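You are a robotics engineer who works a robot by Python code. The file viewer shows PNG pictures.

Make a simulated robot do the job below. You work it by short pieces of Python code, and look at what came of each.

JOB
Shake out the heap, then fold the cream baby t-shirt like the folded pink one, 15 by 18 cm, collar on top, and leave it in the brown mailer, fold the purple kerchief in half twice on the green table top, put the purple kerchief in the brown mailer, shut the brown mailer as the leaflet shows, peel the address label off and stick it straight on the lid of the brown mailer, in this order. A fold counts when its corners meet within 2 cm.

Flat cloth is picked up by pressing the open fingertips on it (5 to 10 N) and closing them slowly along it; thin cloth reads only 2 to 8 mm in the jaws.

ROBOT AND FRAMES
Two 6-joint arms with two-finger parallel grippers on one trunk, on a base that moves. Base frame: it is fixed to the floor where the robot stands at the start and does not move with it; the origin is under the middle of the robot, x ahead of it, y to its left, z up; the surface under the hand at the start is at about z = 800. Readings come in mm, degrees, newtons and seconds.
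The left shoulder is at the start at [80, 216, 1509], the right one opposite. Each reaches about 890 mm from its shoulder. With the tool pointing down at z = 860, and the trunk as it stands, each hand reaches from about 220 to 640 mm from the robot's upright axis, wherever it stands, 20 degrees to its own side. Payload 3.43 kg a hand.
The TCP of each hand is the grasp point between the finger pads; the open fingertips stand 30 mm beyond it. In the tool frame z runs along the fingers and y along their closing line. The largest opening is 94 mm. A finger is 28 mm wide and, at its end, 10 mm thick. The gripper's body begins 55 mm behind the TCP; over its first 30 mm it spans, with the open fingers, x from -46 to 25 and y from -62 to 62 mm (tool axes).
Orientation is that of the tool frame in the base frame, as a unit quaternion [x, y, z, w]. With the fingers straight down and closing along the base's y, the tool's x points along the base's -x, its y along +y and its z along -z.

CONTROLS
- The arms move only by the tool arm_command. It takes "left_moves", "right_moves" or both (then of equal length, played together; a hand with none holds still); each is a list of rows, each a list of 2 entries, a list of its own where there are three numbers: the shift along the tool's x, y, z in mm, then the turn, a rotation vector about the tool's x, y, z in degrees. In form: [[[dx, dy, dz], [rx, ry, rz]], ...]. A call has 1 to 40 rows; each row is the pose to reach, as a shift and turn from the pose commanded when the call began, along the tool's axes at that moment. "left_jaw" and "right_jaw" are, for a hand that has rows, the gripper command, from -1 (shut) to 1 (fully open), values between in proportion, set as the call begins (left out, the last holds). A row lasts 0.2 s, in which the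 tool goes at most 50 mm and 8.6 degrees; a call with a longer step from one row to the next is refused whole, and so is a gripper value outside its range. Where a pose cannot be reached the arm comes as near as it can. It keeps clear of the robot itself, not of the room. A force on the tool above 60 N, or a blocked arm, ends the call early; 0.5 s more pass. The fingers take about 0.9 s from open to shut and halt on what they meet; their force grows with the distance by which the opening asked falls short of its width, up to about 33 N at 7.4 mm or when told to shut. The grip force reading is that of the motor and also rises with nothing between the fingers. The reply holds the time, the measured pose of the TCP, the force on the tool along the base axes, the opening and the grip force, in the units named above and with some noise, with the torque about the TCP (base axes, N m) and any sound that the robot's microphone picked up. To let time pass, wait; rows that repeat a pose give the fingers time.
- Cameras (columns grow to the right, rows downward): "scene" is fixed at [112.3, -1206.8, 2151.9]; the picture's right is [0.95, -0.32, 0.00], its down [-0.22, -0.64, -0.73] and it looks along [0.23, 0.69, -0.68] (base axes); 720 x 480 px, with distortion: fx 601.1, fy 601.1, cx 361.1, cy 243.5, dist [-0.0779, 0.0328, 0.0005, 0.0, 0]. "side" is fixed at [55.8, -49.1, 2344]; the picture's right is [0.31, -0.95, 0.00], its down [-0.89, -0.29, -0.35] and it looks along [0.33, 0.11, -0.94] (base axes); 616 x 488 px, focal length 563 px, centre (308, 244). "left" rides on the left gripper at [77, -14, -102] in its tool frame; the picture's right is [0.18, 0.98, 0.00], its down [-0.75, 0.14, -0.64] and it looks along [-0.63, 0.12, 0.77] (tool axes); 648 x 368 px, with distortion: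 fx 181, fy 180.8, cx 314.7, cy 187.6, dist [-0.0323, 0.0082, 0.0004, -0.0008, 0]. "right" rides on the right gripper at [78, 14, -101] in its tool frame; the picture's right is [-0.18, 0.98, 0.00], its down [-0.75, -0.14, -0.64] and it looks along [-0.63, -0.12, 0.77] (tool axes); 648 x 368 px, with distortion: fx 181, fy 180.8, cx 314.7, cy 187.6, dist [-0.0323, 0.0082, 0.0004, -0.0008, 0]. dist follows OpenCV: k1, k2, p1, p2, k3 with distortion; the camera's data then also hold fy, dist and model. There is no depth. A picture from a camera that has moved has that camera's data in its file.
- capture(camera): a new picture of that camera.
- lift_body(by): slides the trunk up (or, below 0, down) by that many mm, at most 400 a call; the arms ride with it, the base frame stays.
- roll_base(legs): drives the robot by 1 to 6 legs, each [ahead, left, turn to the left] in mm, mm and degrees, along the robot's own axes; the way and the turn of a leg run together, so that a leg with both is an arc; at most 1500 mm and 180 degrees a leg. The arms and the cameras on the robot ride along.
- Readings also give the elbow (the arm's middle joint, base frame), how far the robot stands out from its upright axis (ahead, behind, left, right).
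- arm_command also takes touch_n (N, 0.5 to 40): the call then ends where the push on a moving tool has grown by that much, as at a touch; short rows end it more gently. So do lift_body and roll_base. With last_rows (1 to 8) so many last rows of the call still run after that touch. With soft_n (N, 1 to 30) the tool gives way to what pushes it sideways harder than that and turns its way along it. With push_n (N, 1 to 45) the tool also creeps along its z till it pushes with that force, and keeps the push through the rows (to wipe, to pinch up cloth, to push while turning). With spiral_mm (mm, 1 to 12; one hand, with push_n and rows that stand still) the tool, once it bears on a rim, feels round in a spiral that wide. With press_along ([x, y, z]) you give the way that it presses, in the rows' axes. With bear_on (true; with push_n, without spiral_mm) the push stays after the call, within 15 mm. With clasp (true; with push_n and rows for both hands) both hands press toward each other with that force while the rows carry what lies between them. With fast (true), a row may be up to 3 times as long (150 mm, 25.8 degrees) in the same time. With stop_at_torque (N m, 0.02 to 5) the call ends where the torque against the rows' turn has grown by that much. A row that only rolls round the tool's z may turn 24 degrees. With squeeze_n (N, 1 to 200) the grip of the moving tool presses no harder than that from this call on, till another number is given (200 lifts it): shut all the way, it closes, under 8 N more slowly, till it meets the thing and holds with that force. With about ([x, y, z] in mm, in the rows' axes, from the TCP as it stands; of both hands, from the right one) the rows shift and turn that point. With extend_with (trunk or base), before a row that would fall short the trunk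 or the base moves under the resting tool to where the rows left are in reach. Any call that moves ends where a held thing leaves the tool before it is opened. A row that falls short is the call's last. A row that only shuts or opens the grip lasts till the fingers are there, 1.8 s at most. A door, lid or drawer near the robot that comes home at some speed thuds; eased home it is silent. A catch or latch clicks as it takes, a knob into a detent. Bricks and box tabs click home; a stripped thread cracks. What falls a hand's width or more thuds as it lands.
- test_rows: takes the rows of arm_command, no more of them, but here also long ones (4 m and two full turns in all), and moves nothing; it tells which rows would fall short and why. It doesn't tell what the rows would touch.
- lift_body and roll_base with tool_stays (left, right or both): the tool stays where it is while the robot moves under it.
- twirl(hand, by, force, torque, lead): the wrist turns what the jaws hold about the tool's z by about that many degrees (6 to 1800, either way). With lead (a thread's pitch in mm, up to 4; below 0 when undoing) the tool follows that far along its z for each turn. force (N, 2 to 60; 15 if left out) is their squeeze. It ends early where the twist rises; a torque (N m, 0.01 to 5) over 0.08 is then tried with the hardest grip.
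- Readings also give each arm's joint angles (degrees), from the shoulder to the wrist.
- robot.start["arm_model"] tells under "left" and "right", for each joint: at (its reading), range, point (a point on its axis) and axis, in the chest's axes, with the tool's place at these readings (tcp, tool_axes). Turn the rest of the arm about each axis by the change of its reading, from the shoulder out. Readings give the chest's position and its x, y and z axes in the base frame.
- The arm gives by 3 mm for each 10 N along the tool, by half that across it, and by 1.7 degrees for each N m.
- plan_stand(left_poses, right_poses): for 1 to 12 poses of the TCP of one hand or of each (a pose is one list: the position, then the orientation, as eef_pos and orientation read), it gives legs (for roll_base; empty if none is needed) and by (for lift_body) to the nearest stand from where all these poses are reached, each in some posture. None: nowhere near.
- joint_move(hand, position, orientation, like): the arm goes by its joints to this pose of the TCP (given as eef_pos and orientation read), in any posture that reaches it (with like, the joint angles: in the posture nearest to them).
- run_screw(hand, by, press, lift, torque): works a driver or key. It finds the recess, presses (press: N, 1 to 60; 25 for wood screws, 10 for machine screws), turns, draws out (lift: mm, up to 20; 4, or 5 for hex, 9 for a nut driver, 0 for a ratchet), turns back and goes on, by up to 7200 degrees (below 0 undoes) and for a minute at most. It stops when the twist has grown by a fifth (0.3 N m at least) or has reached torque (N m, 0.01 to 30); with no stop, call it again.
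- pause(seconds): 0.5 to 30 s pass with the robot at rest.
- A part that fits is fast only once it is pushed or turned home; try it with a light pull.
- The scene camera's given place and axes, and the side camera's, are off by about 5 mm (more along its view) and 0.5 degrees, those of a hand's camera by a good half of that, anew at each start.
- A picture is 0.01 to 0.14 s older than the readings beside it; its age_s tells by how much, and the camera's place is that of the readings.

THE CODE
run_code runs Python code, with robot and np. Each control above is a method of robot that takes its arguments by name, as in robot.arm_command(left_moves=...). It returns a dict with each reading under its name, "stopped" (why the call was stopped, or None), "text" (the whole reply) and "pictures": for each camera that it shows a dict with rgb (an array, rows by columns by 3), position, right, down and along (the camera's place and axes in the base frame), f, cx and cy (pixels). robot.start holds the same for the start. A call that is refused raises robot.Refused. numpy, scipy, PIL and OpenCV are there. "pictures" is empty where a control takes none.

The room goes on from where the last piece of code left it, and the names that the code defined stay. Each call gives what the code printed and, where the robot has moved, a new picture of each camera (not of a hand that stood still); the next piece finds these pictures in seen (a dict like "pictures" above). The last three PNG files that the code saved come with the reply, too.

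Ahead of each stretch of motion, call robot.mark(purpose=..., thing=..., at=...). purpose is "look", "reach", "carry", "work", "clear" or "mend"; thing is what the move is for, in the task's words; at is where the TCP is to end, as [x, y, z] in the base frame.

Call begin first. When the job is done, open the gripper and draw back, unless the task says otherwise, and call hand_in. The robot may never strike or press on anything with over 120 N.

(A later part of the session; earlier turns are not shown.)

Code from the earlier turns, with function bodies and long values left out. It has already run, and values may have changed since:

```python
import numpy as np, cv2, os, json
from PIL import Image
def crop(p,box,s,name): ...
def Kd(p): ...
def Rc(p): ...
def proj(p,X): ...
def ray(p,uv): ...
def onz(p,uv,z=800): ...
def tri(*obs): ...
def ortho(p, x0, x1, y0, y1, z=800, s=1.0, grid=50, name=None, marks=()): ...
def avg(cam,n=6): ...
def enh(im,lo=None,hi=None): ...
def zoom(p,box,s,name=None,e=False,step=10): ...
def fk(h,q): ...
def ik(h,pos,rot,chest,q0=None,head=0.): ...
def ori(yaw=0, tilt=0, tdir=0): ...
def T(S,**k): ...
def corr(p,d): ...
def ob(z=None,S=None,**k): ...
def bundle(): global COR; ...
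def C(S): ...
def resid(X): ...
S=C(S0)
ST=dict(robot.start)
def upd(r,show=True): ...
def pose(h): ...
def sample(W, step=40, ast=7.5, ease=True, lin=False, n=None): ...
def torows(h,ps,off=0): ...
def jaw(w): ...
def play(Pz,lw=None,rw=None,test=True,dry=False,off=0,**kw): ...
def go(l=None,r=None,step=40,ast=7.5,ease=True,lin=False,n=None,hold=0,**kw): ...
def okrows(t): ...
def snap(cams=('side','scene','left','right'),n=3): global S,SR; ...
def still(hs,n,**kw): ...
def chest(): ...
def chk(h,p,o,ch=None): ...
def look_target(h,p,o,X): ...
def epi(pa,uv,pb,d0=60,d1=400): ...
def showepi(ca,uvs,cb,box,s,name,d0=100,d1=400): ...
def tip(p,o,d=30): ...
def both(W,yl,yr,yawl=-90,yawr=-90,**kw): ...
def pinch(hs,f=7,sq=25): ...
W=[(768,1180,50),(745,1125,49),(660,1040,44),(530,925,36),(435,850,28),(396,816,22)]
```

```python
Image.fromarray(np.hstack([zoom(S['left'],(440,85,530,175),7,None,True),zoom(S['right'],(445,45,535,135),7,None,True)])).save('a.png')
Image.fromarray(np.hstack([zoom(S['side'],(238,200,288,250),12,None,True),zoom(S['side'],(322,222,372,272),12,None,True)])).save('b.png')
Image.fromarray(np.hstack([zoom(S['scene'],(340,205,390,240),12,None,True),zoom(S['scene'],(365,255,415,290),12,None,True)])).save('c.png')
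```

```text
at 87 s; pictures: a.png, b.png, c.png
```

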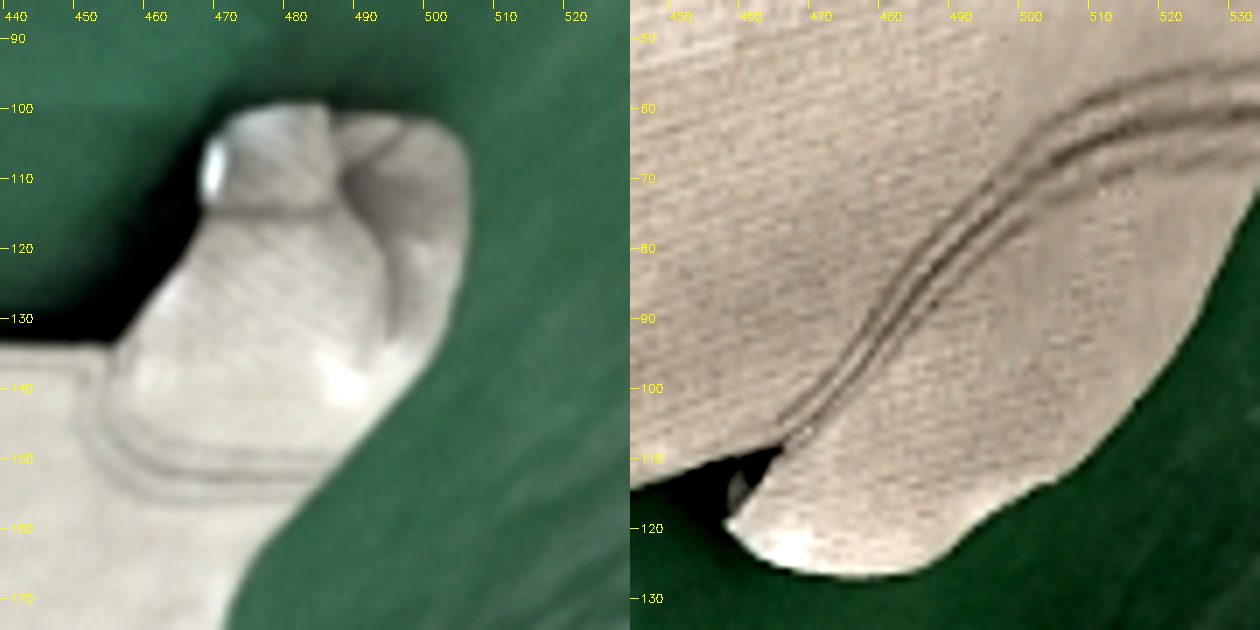

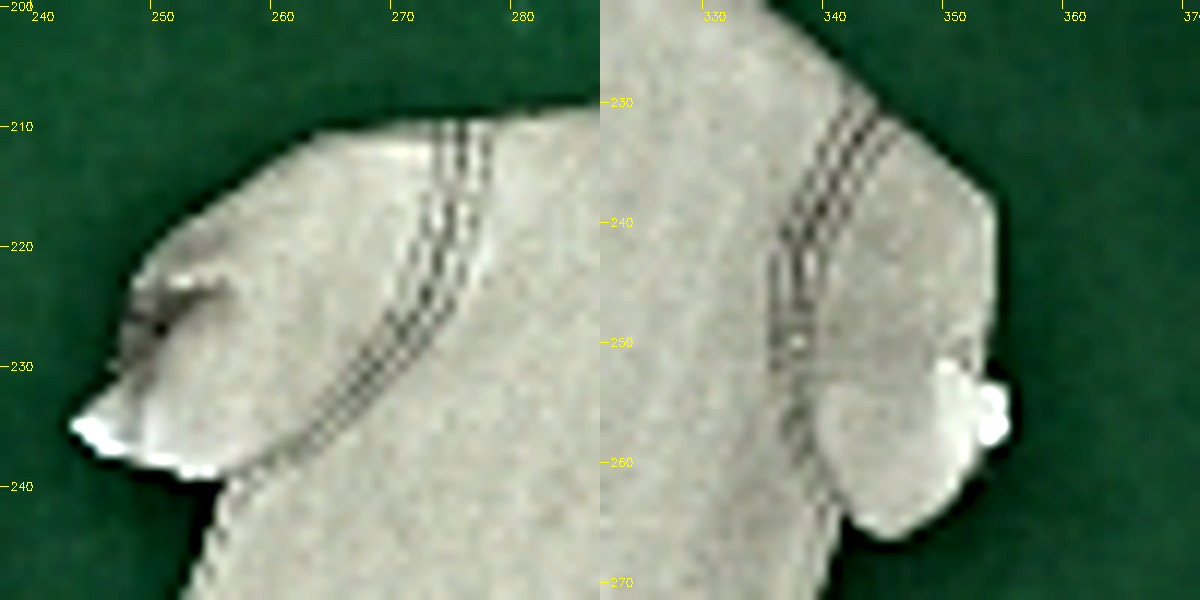

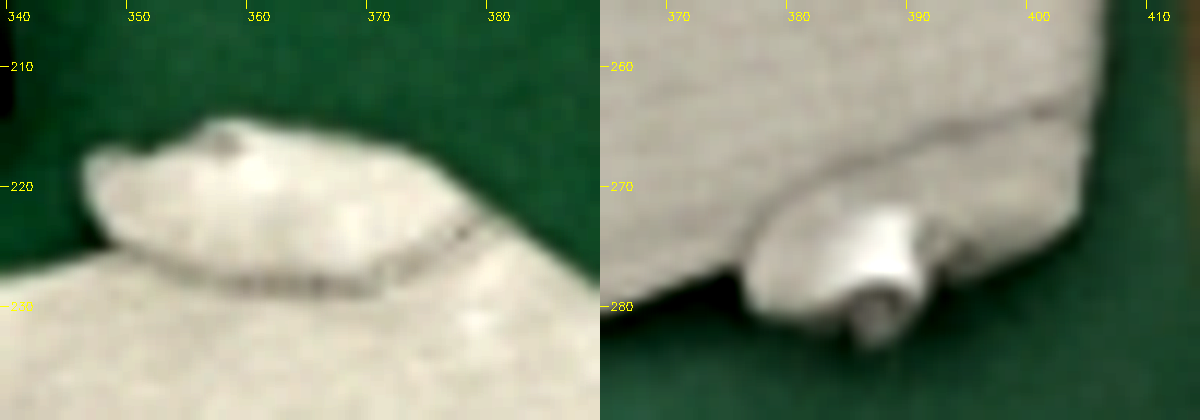

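```python
def segd(a,b,c,d):
    t=np.linspace(0,1,15)[:,None]; A=a+(b-a)*t; B=c+(d-c)*t
    return np.linalg.norm(A[:,None]-B[None],axis=2).min()
def caps(h,p,o,ch,head=0):
    q,e,pts=ik(h,p,o,ch,ST[h+'_joint angles'],head); p=np.array(p,float)
    cam=p+o.apply([80,0,-103])
    return q,e,[(pts[1],pts[3],55),(pts[3],pts[5],42),(pts[5],p+o.apply([0,0,-100]),42),(p+o.apply([-10,-35,-85]),p+o.apply([-10,35,-85]),40),(cam,p+o.apply([20,0,-150]),20)]
def clear(L,Rr,ch,head=0):
    ql,el,cl=caps('left',*L,ch,head); qr,er,cr=caps('right',*Rr,ch,head)
    m=min((segd(a,b,c,d)-r1-r2,i,j) for i,(a,b,r1) in enumerate(cl) for j,(c,d,r2) in enumerate(cr))
    return 'clr %.0f %s err %.0f/%.0f j4 %.0f/%.0f'%(m[0],m[1:],el,er,ql[3],qr[3])
for cy,cz in [(99,1448),(99,1400),(141,1448),(141,1400),(190,1420)]:
    ch=np.array([20,cy,cz]); print('stand',cy,cz)
    for tf,tn in [(0,0),(12,0),(12,15)]:
        print('  tilt',tf,tn)
        print('    L',[clear(tip((635,a,z),ori(0,tf,0)),tip((400,b,zz),ori(0,tn,0)),ch) for a,z,b,zz in [(290,802,262,802),(216,875,216,850),(140,815,168,812)]])
        print('    R',[clear(tip((400,b,zz),ori(0,tn,0)),tip((635,a,z),ori(0,tf,0)),ch) for a,z,b,zz in [(5,802,22,802),(67,875,67,850),(140,815,115,812)]])
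```

```text
stand 99 1448
  tilt 0 0
    L ['clr 32 (1, 1) err 0/0 j4 31/56', 'clr -6 (1, 1) err 0/0 j4 53/78', 'clr 59 (1, 1) err 4/0 j4 12/78']
    R ['clr 67 (1, 1) err 0/2 j4 74/12', 'clr 26 (1, 1) err 0/0 j4 90/43', 'clr 60 (2, 1) err 0/24 j4 89/12']
  tilt 12 0
    L ['clr -18 (1, 1) err 0/0 j4 53/56', 'clr -34 (1, 1) err 0/0 j4 69/78', 'clr -12 (1, 1) err 0/0 j4 46/78']
    R ['clr 1 (1, 1) err 0/0 j4 74/48', 'clr -5 (1, 1) err 0/0 j4 90/61', 'clr 28 (2, 1) err 0/0 j4 89/21']
  tilt 12 15
    L ['clr 7 (1, 1) err 0/0 j4 53/65', 'clr -15 (1, 1) err 0/0 j4 69/85', 'clr 22 (1, 1) err 0/0 j4 46/85']
    R ['clr 32 (2, 1) err 0/0 j4 81/48', 'clr 20 (1, 1) err 0/0 j4 97/61', 'clr 73 (1, 1) err 0/0 j4 95/21']
stand 99 1400
  tilt 0 0
    L ['clr -16 (1, 1) err 0/0 j4 50/68', 'clr -33 (1, 1) err 0/0 j4 64/86', 'clr -0 (1, 1) err 0/0 j4 41/87']
    R ['clr 11 (1, 1) err 0/0 j4 84/44', 'clr 3 (1, 1) err 0/0 j4 99/56', 'clr 55 (1, 1) err 0/4 j4 98/12']
  tilt 12 0
    L ['clr -41 (1, 1) err 0/0 j4 66/68', 'clr -46 (1, 1) err 0/0 j4 77/86', 'clr -38 (1, 1) err 0/0 j4 60/87']
    R ['clr -17 (1, 1) err 0/0 j4 84/62', 'clr -16 (1, 1) err 0/0 j4 99/71', 'clr -5 (1, 1) err 0/0 j4 98/46']
  tilt 12 15
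    L ['clr -27 (1, 1) err 0/0 j4 66/76', 'clr -33 (1, 2) err 0/0 j4 77/93', 'clr -11 (1, 1) err 0/0 j4 60/94']
    R ['clr 4 (2, 1) err 0/0 j4 91/62', 'clr 6 (1, 1) err 0/0 j4 105/71', 'clr 30 (1, 1) err 0/0 j4 104/46']
stand 141 1448
  tilt 0 0
    L ['clr 43 (1, 1) err 0/0 j4 27/66', 'clr 9 (1, 1) err 0/0 j4 50/85', 'clr 59 (1, 1) err 13/0 j4 12/84']
    R ['clr 43 (1, 1) err 0/0 j4 67/25', 'clr 9 (1, 1) err 0/0 j4 85/49', 'clr 59 (1, 1) err 0/13 j4 84/12']
  tilt 12 0
    L ['clr -7 (1, 1) err 0/0 j4 52/66', 'clr -20 (1, 1) err 0/0 j4 66/85', 'clr 4 (1, 1) err 0/0 j4 37/84']
    R ['clr -11 (1, 1) err 0/0 j4 67/51', 'clr -19 (1, 1) err 0/0 j4 85/66', 'clr 4 (1, 1) err 0/0 j4 84/38']
  tilt 12 15
    L ['clr 18 (1, 1) err 0/0 j4 52/74', 'clr 2 (1, 1) err 0/0 j4 66/91', 'clr 42 (1, 1) err 0/0 j4 37/90']
    R ['clr 16 (1, 1) err 0/0 j4 74/51', 'clr 2 (1, 1) err 0/0 j4 92/66', 'clr 42 (2, 1) err 0/0 j4 91/38']
stand 141 1400
  tilt 0 0
    L ['clr -3 (1, 1) err 0/0 j4 49/77', 'clr -16 (1, 1) err 0/0 j4 61/93', 'clr 23 (1, 1) err 0/0 j4 31/93']
    R ['clr -5 (1, 1) err 0/0 j4 77/48', 'clr -15 (1, 1) err 0/0 j4 93/60', 'clr 23 (1, 1) err 0/0 j4 93/31']
  tilt 12 0
    L ['clr -26 (1, 1) err 0/0 j4 65/77', 'clr -31 (1, 1) err 0/0 j4 75/93', 'clr -23 (1, 1) err 0/0 j4 54/93']
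    R ['clr -32 (1, 1) err 0/0 j4 77/64', 'clr -31 (1, 1) err 0/0 j4 93/75', 'clr -21 (1, 1) err 0/0 j4 93/54']
  tilt 12 15
    L ['clr -10 (1, 1) err 0/0 j4 65/84', 'clr -13 (1, 1) err 0/0 j4 75/100', 'clr 8 (1, 1) err 0/0 j4 54/100']
    R ['clr -14 (1, 1) err 0/0 j4 84/64', 'clr -13 (1, 1) err 0/0 j4 100/75', 'clr 9 (1, 1) err 0/0 j4 100/54']
stand 190 1420
  tilt 0 0
    L ['clr 30 (1, 1) err 0/0 j4 37/81', 'clr 14 (1, 1) err 0/0 j4 50/96', 'clr 57 (1, 1) err 14/0 j4 12/95']
    R ['clr -2 (1, 1) err 0/0 j4 63/44', 'clr -26 (1, 1) err 0/0 j4 82/60', 'clr 16 (1, 1) err 0/0 j4 83/34']
  tilt 12 0
    L ['clr -4 (1, 1) err 0/0 j4 57/81', 'clr -11 (1, 1) err 0/0 j4 66/96', 'clr 6 (1, 1) err 0/0 j4 36/95']
    R ['clr -39 (1, 1) err 0/0 j4 63/61', 'clr -45 (1, 1) err 0/0 j4 82/74', 'clr -30 (1, 1) err 0/0 j4 83/56']
  tilt 12 15
    L ['clr 19 (1, 1) err 0/0 j4 57/88', 'clr 13 (1, 1) err 0/0 j4 66/103', 'clr 46 (1, 1) err 0/0 j4 36/101']
    R ['clr -19 (1, 1) err 0/0 j4 71/61', 'clr -31 (1, 1) err 0/0 j4 89/74', 'clr -1 (1, 1) err 0/0 j4 90/56']
at 87 s; pictures: none, as the robot has not moved
```

```python
robot.mark(purpose='clear',thing='cream baby t-shirt',at=[388,250,838])
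both([(397,809,20)],250,22,n=1,hold=2,lw=32,rw=36)
robot.mark(purpose='reach',thing='right side of the cream baby t-shirt',at=[636,4,870])
go(l=[((380,248,890),ori(-80,15,0)),((385,200,905),ori(-55,10,0)),((398,100,895),ori(-25,5,0)),((408,20,868),ori(0,0))],
   r=[((388,18,895),ori(-80,15,0)),((500,0,915),ori(-55,8,0)),((605,0,900),ori(-25,2,0)),((636,4,868),ori(0,0))],ast=8.3)
snap(n=3); ortho(S['side'],340,780,-120,400,z=803,s=2,name='a.png')
Image.fromarray(np.hstack([ortho(S['left'],350,490,-40,100,z=804,s=4,grid=20),ortho(S['right'],560,700,-60,80,z=808,s=4,grid=20)])).save('b.png')
```

```text
t=88.0 stop=None
 l [386.9 250.3 837.8] F[-1.4  1.1  1.2] w=32.2 g=0.1 q=[-16. -20.   0. 105.  -6. -66. -72.]
 r [386.9  22.5 838. ] F[-0.6  1.2  1.5] w=36.0 g=0.2 q=[-32. -15.   0. 101. -11. -70. 125.]
t=91.0 stop=None
 l [407.2  20.  866.8] F[-0.4 -0.8  1.2] w=32.2 g=0.0 q=[-44.  12.   0.  80.  -0. -92.  44.]
 r [635.5   4.3 867.3] F[-1.6  0.1 -1.1] w=36.0 g=0.0 q=[-13.  37.   0.  40.   0. -77.  13.]
at 91 s; pictures: scene, right, left, side, a.png, b.png
```

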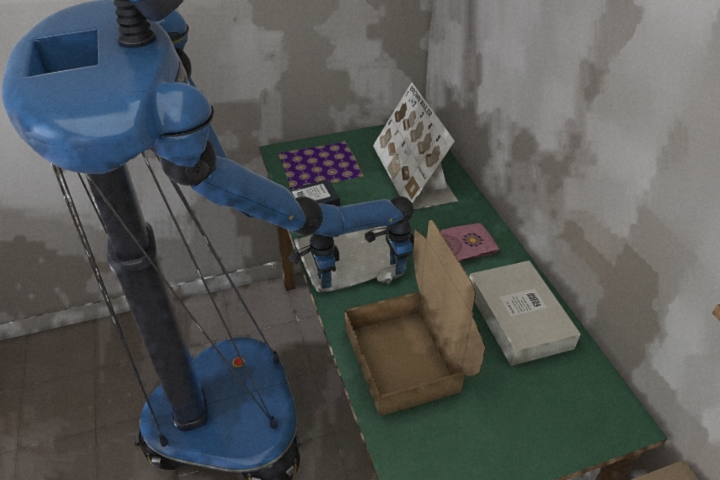

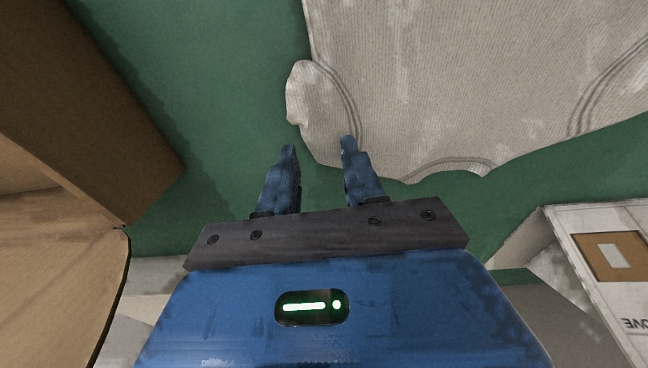

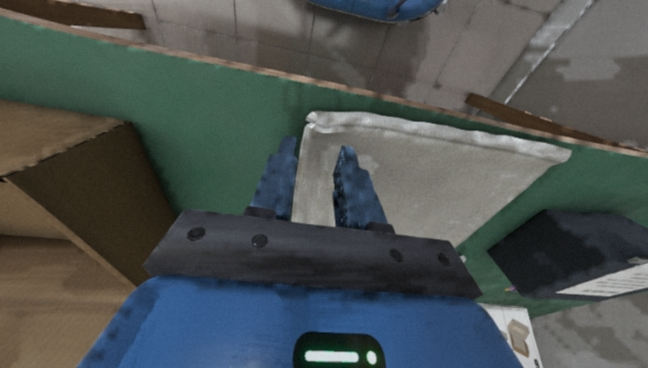

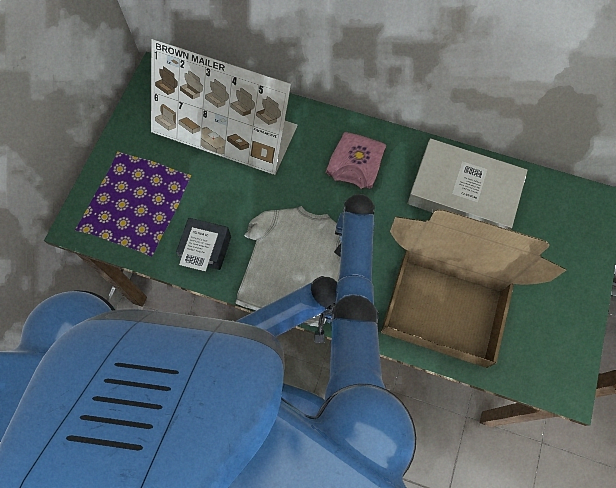

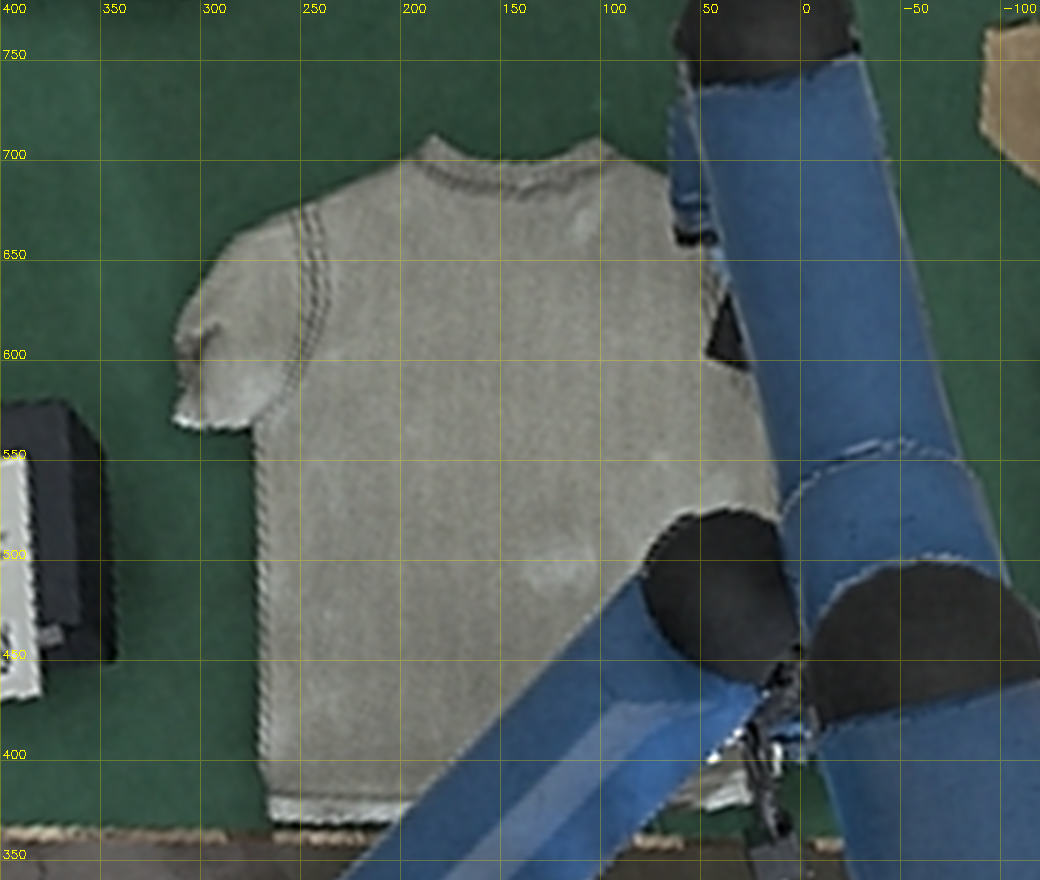

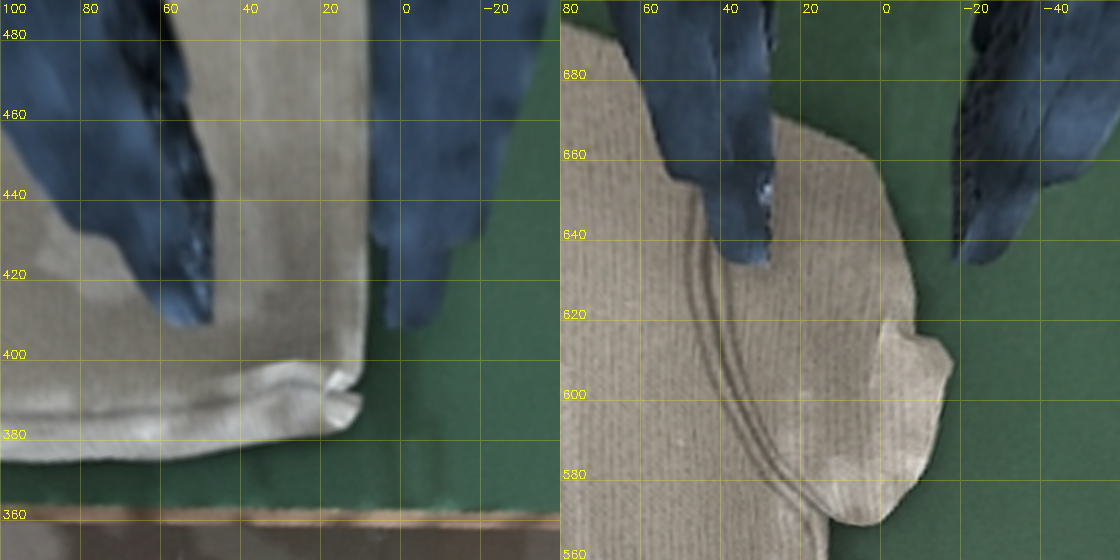

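```python
go(l=[(412,15,835)],r=[(639,5,837)],step=25)
robot.mark(purpose='work',thing='right side of the cream baby t-shirt',at=[639,5,834])
pinch(['left','right'])
snap(n=2); ortho(S['side'],340,780,-120,400,z=803,s=2,name='a.png')
Image.fromarray(np.hstack([zoom(S['left'],(230,60,420,230),3.5,None,True),zoom(S['right'],(230,60,420,230),3.5,None,True)])).save('b.png')
```

```text
t=92.1 stop=None
 l [412.6  15.4 835.3] F[ 0.2 -1.3  0.8] w=32.2 g=0.0 q=[-44.  14.   0.  71.  -0. -85.  43.]
 r [637.7   3.5 837.7] F[-0.4 -0.6  0.4] w=36.0 g=0.1 q=[-12.  48.   0.  12.   0. -60.  12.]
t=92.7 stop=None
 l [412.   15.7 833.1] F[-1.  -1.1 -0.3] w=32.2 g=0.0 q=[-44.  14.   0.  71.  -0. -85.  43.]
 r [636.7   3.9 836.7] F[-0.8 -0.3  1.6] w=36.0 g=0.0 q=[-12.  48.   0.  11.   0. -60.  13.]
  ! right hand out of reach, approached as far as the arm can: row 1 (row 1: the arm is stretched; short by 0.0 mm and 0.0 degrees)
t=98.0 stop=None
 l [412.7  15.1 832.5] F[-0.9 -2.3  7. ] w=2.4 g=32.9 q=[-44.  14.   0.  70.  -0. -84.  44.]
 r [635.1   4.  836. ] F[-1.6 -0.5 -0.5] w=3.8 g=32.8 q=[-12.  46.   0.  16.   0. -62.  13.]
at 98 s; pictures: scene, right, left, side, a.png, b.png
```

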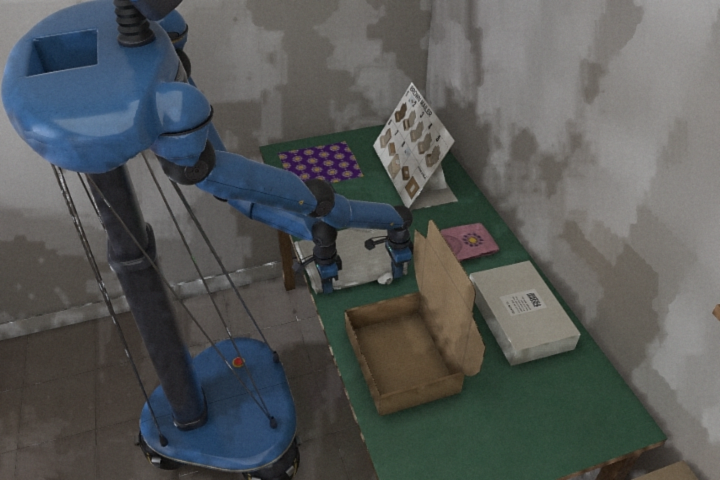

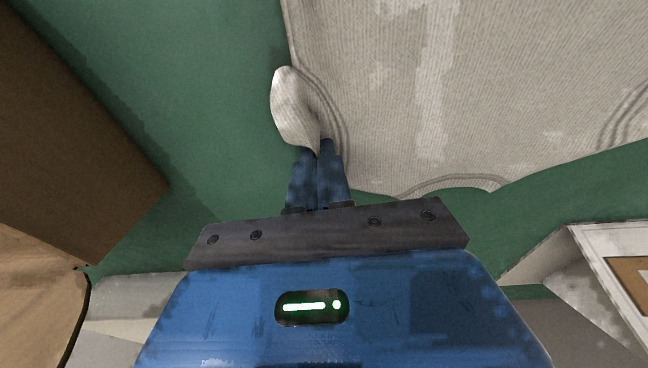

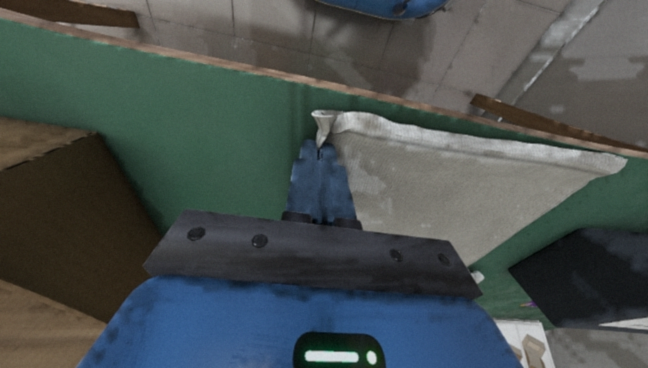

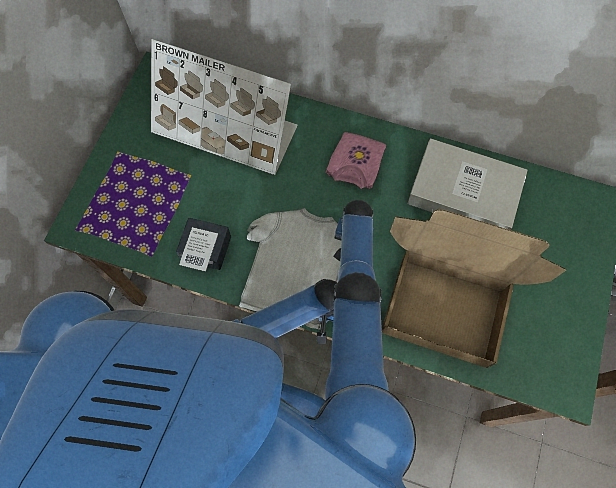

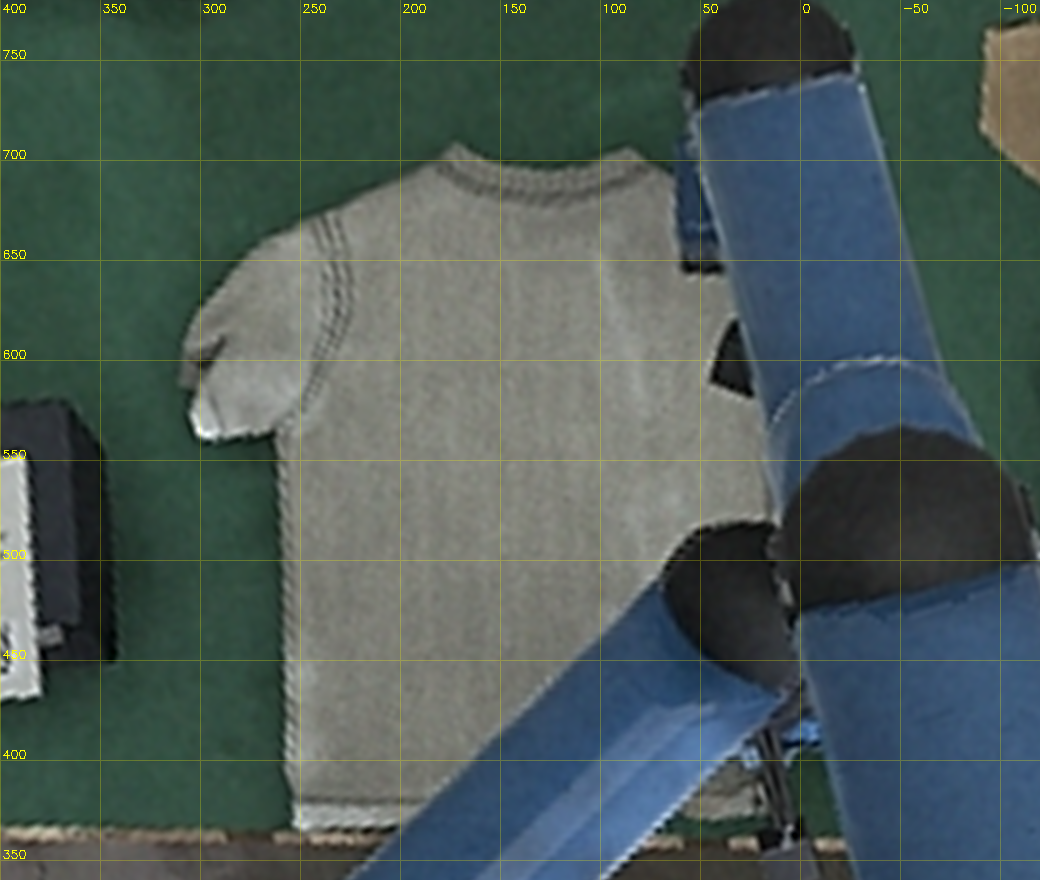

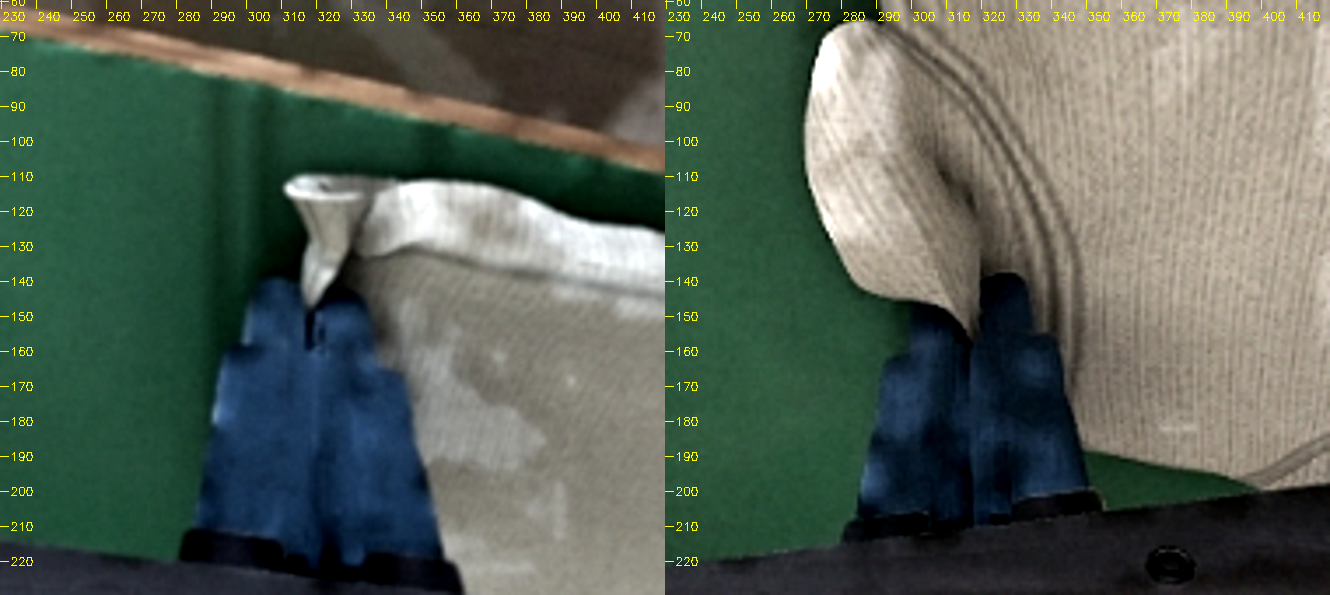

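```python
robot.mark(purpose='work',thing='cream baby t-shirt (fold the right side in)',at=[630,106,846])
Ln=[(20,822,2),(38,840,8),(60,845,16),(82,834,25),(94,815,30)]
Rf=[(10,828,1),(32,849,3),(60,856,6),(88,843,9),(106,817,12)]
go(l=[tip((412,y,z),ori(0,t,-90)) for y,z,t in Ln],r=[tip((635,y,z),ori(0,t,0)) for y,z,t in Rf],step=20,ast=6)
snap(n=3); ortho(S['side'],340,780,-120,400,z=806,s=2,name='a.png'); ortho(S['right'],380,720,-20,240,z=810,s=2.8,grid=20,name='b.png'); zoom(S['scene'],(300,200,430,310),8,'c.png',True)
```

```text
t=100.5 stop=None
 l [411.5 109.5 838.8] F[-0.4 -2.5 -0.4] w=2.4 g=32.7 q=[-18.  -3.   0.  87.  30. -76.  13.]
 r [629.9 105.6 845.4] F[-1.5  0.1  1.4] w=3.8 g=33.0 q=[-24.  37.   0.  35.  -6. -61.  27.]
at 100 s; pictures: scene, right, left, side, a.png, b.png, c.png
```

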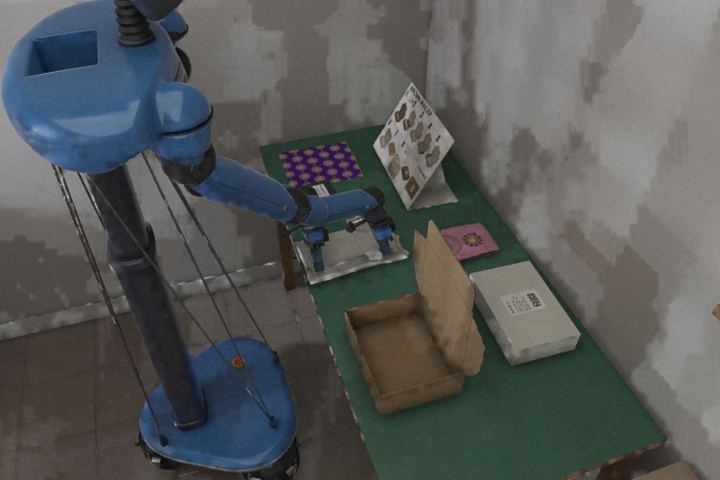

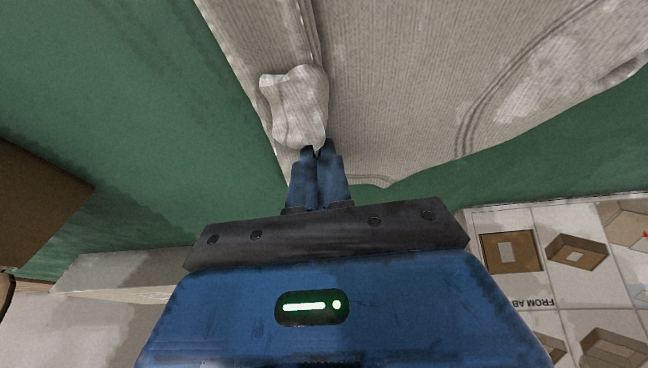

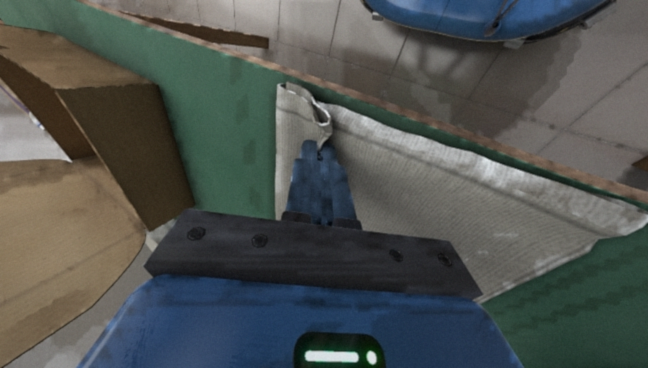

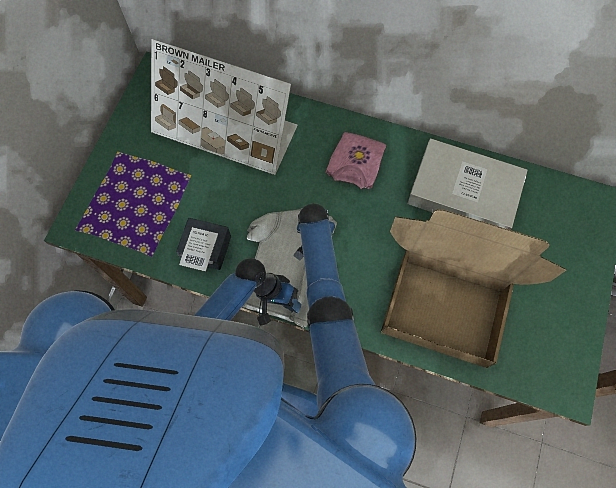

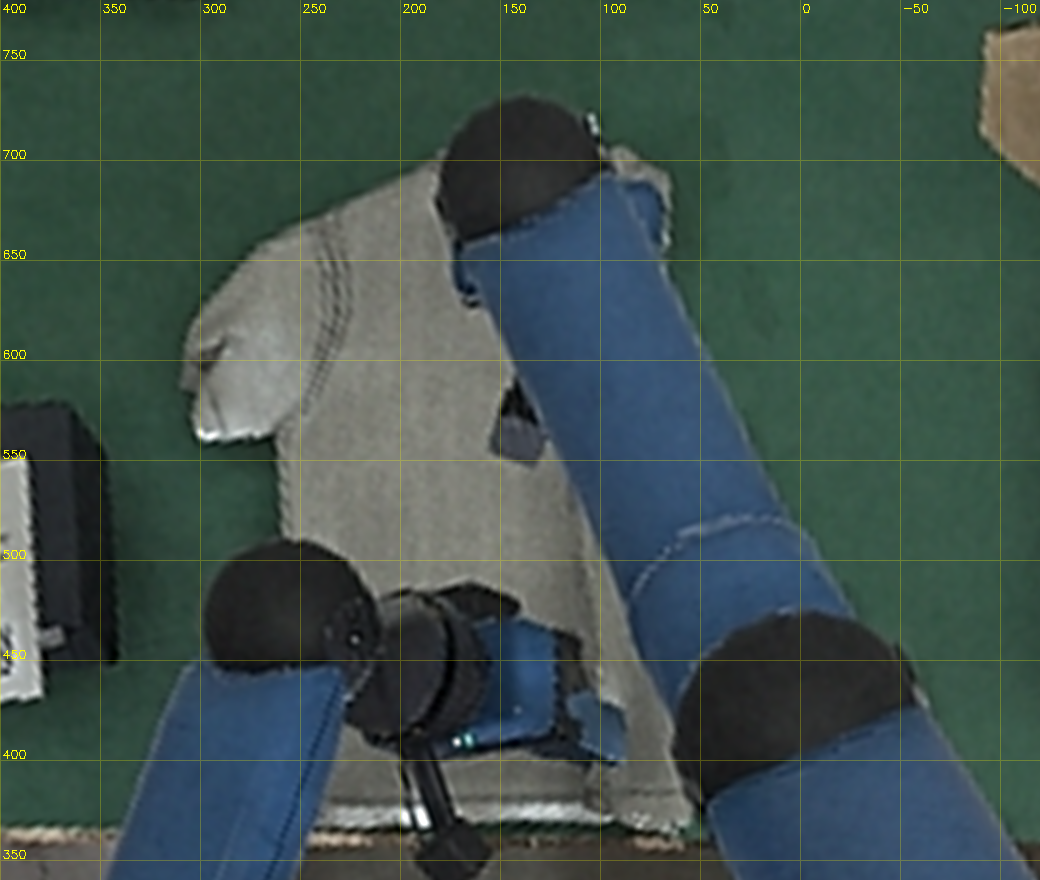

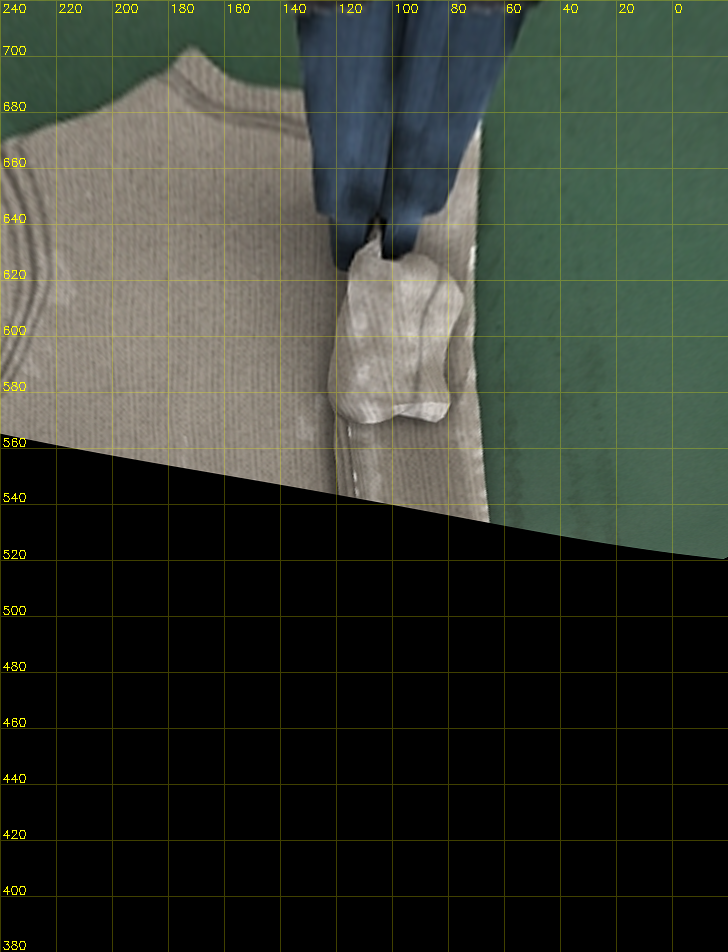

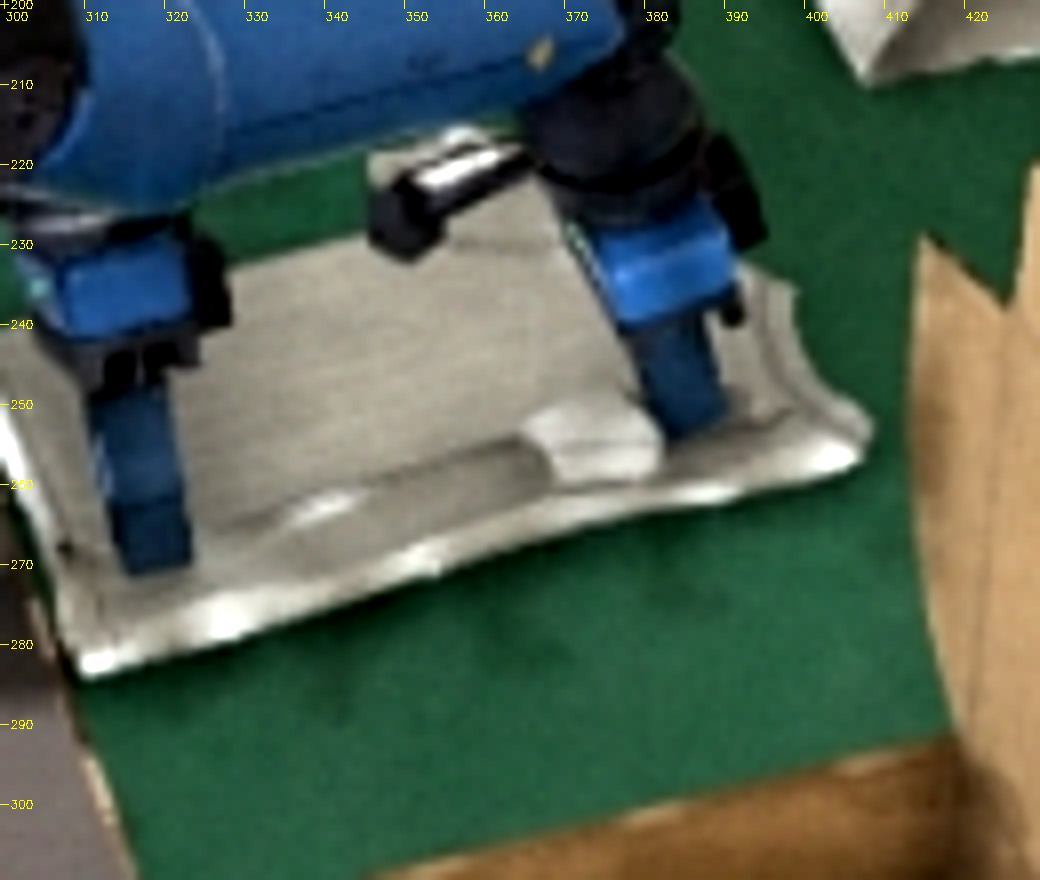

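```python
go(l=[tip((412,94,812),ori(0,30,-90))],r=[tip((635,89,813),ori(0,12,0))],step=12)
robot.mark(purpose='clear',thing='cream baby t-shirt',at=[412,135,890])
still(['left','right'],1,lw=18,rw=22)
go(l=[tip((412,106,835),ori(0,28,-90)),tip((412,125,870),ori(0,22,-90))],r=[tip((632,91,842),ori(0,11,0)),tip((628,100,880),ori(0,8,0))],step=25)
snap(n=3); ortho(S['side'],340,780,-120,400,z=806,s=2,name='a.png'); ortho(S['right'],440,720,-20,240,z=810,s=2.8,grid=20,name='b.png'); zoom(S['scene'],(300,200,430,310),8,'c.png',True)
```

```text
t=101.3 stop=None
 l [411.4 108.7 838.5] F[-0.9 -1.8 -0.7] w=2.4 g=32.9 q=[-19.  -3.   0.  87.  29. -76.  13.]
 r [629.5  89.5 843.2] F[-1.9  1.2  1. ] w=3.8 g=32.8 q=[-23.  34.   0.  39.  -5. -62.  25.]
t=102.1 stop=None
 l [411.7 109.  838.5] F[-3.3 -3.8 -0.3] w=18.2 g=0.3 q=[-18.  -3.   0.  88.  29. -76.  13.]
 r [629.2  88.5 841.5] F[-1.4  0.7 -0.3] w=21.7 g=0.0 q=[-23.  34.   0.  39.  -5. -62.  25.]
t=103.3 stop=None
 l [412.2 136.3 897.2] F[-2.7 -1.2 -0.4] w=18.5 g=0.0 q=[-18.  -4.   0. 102.  21. -90.  20.]
 r [624.2 101.3 909.7] F[-1.8  0.1 -2.1] w=21.7 g=0.1 q=[-24.  32.   0.  56.  -3. -80.  24.]
at 103 s; pictures: scene, right, left, side, a.png, b.png, c.png
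```

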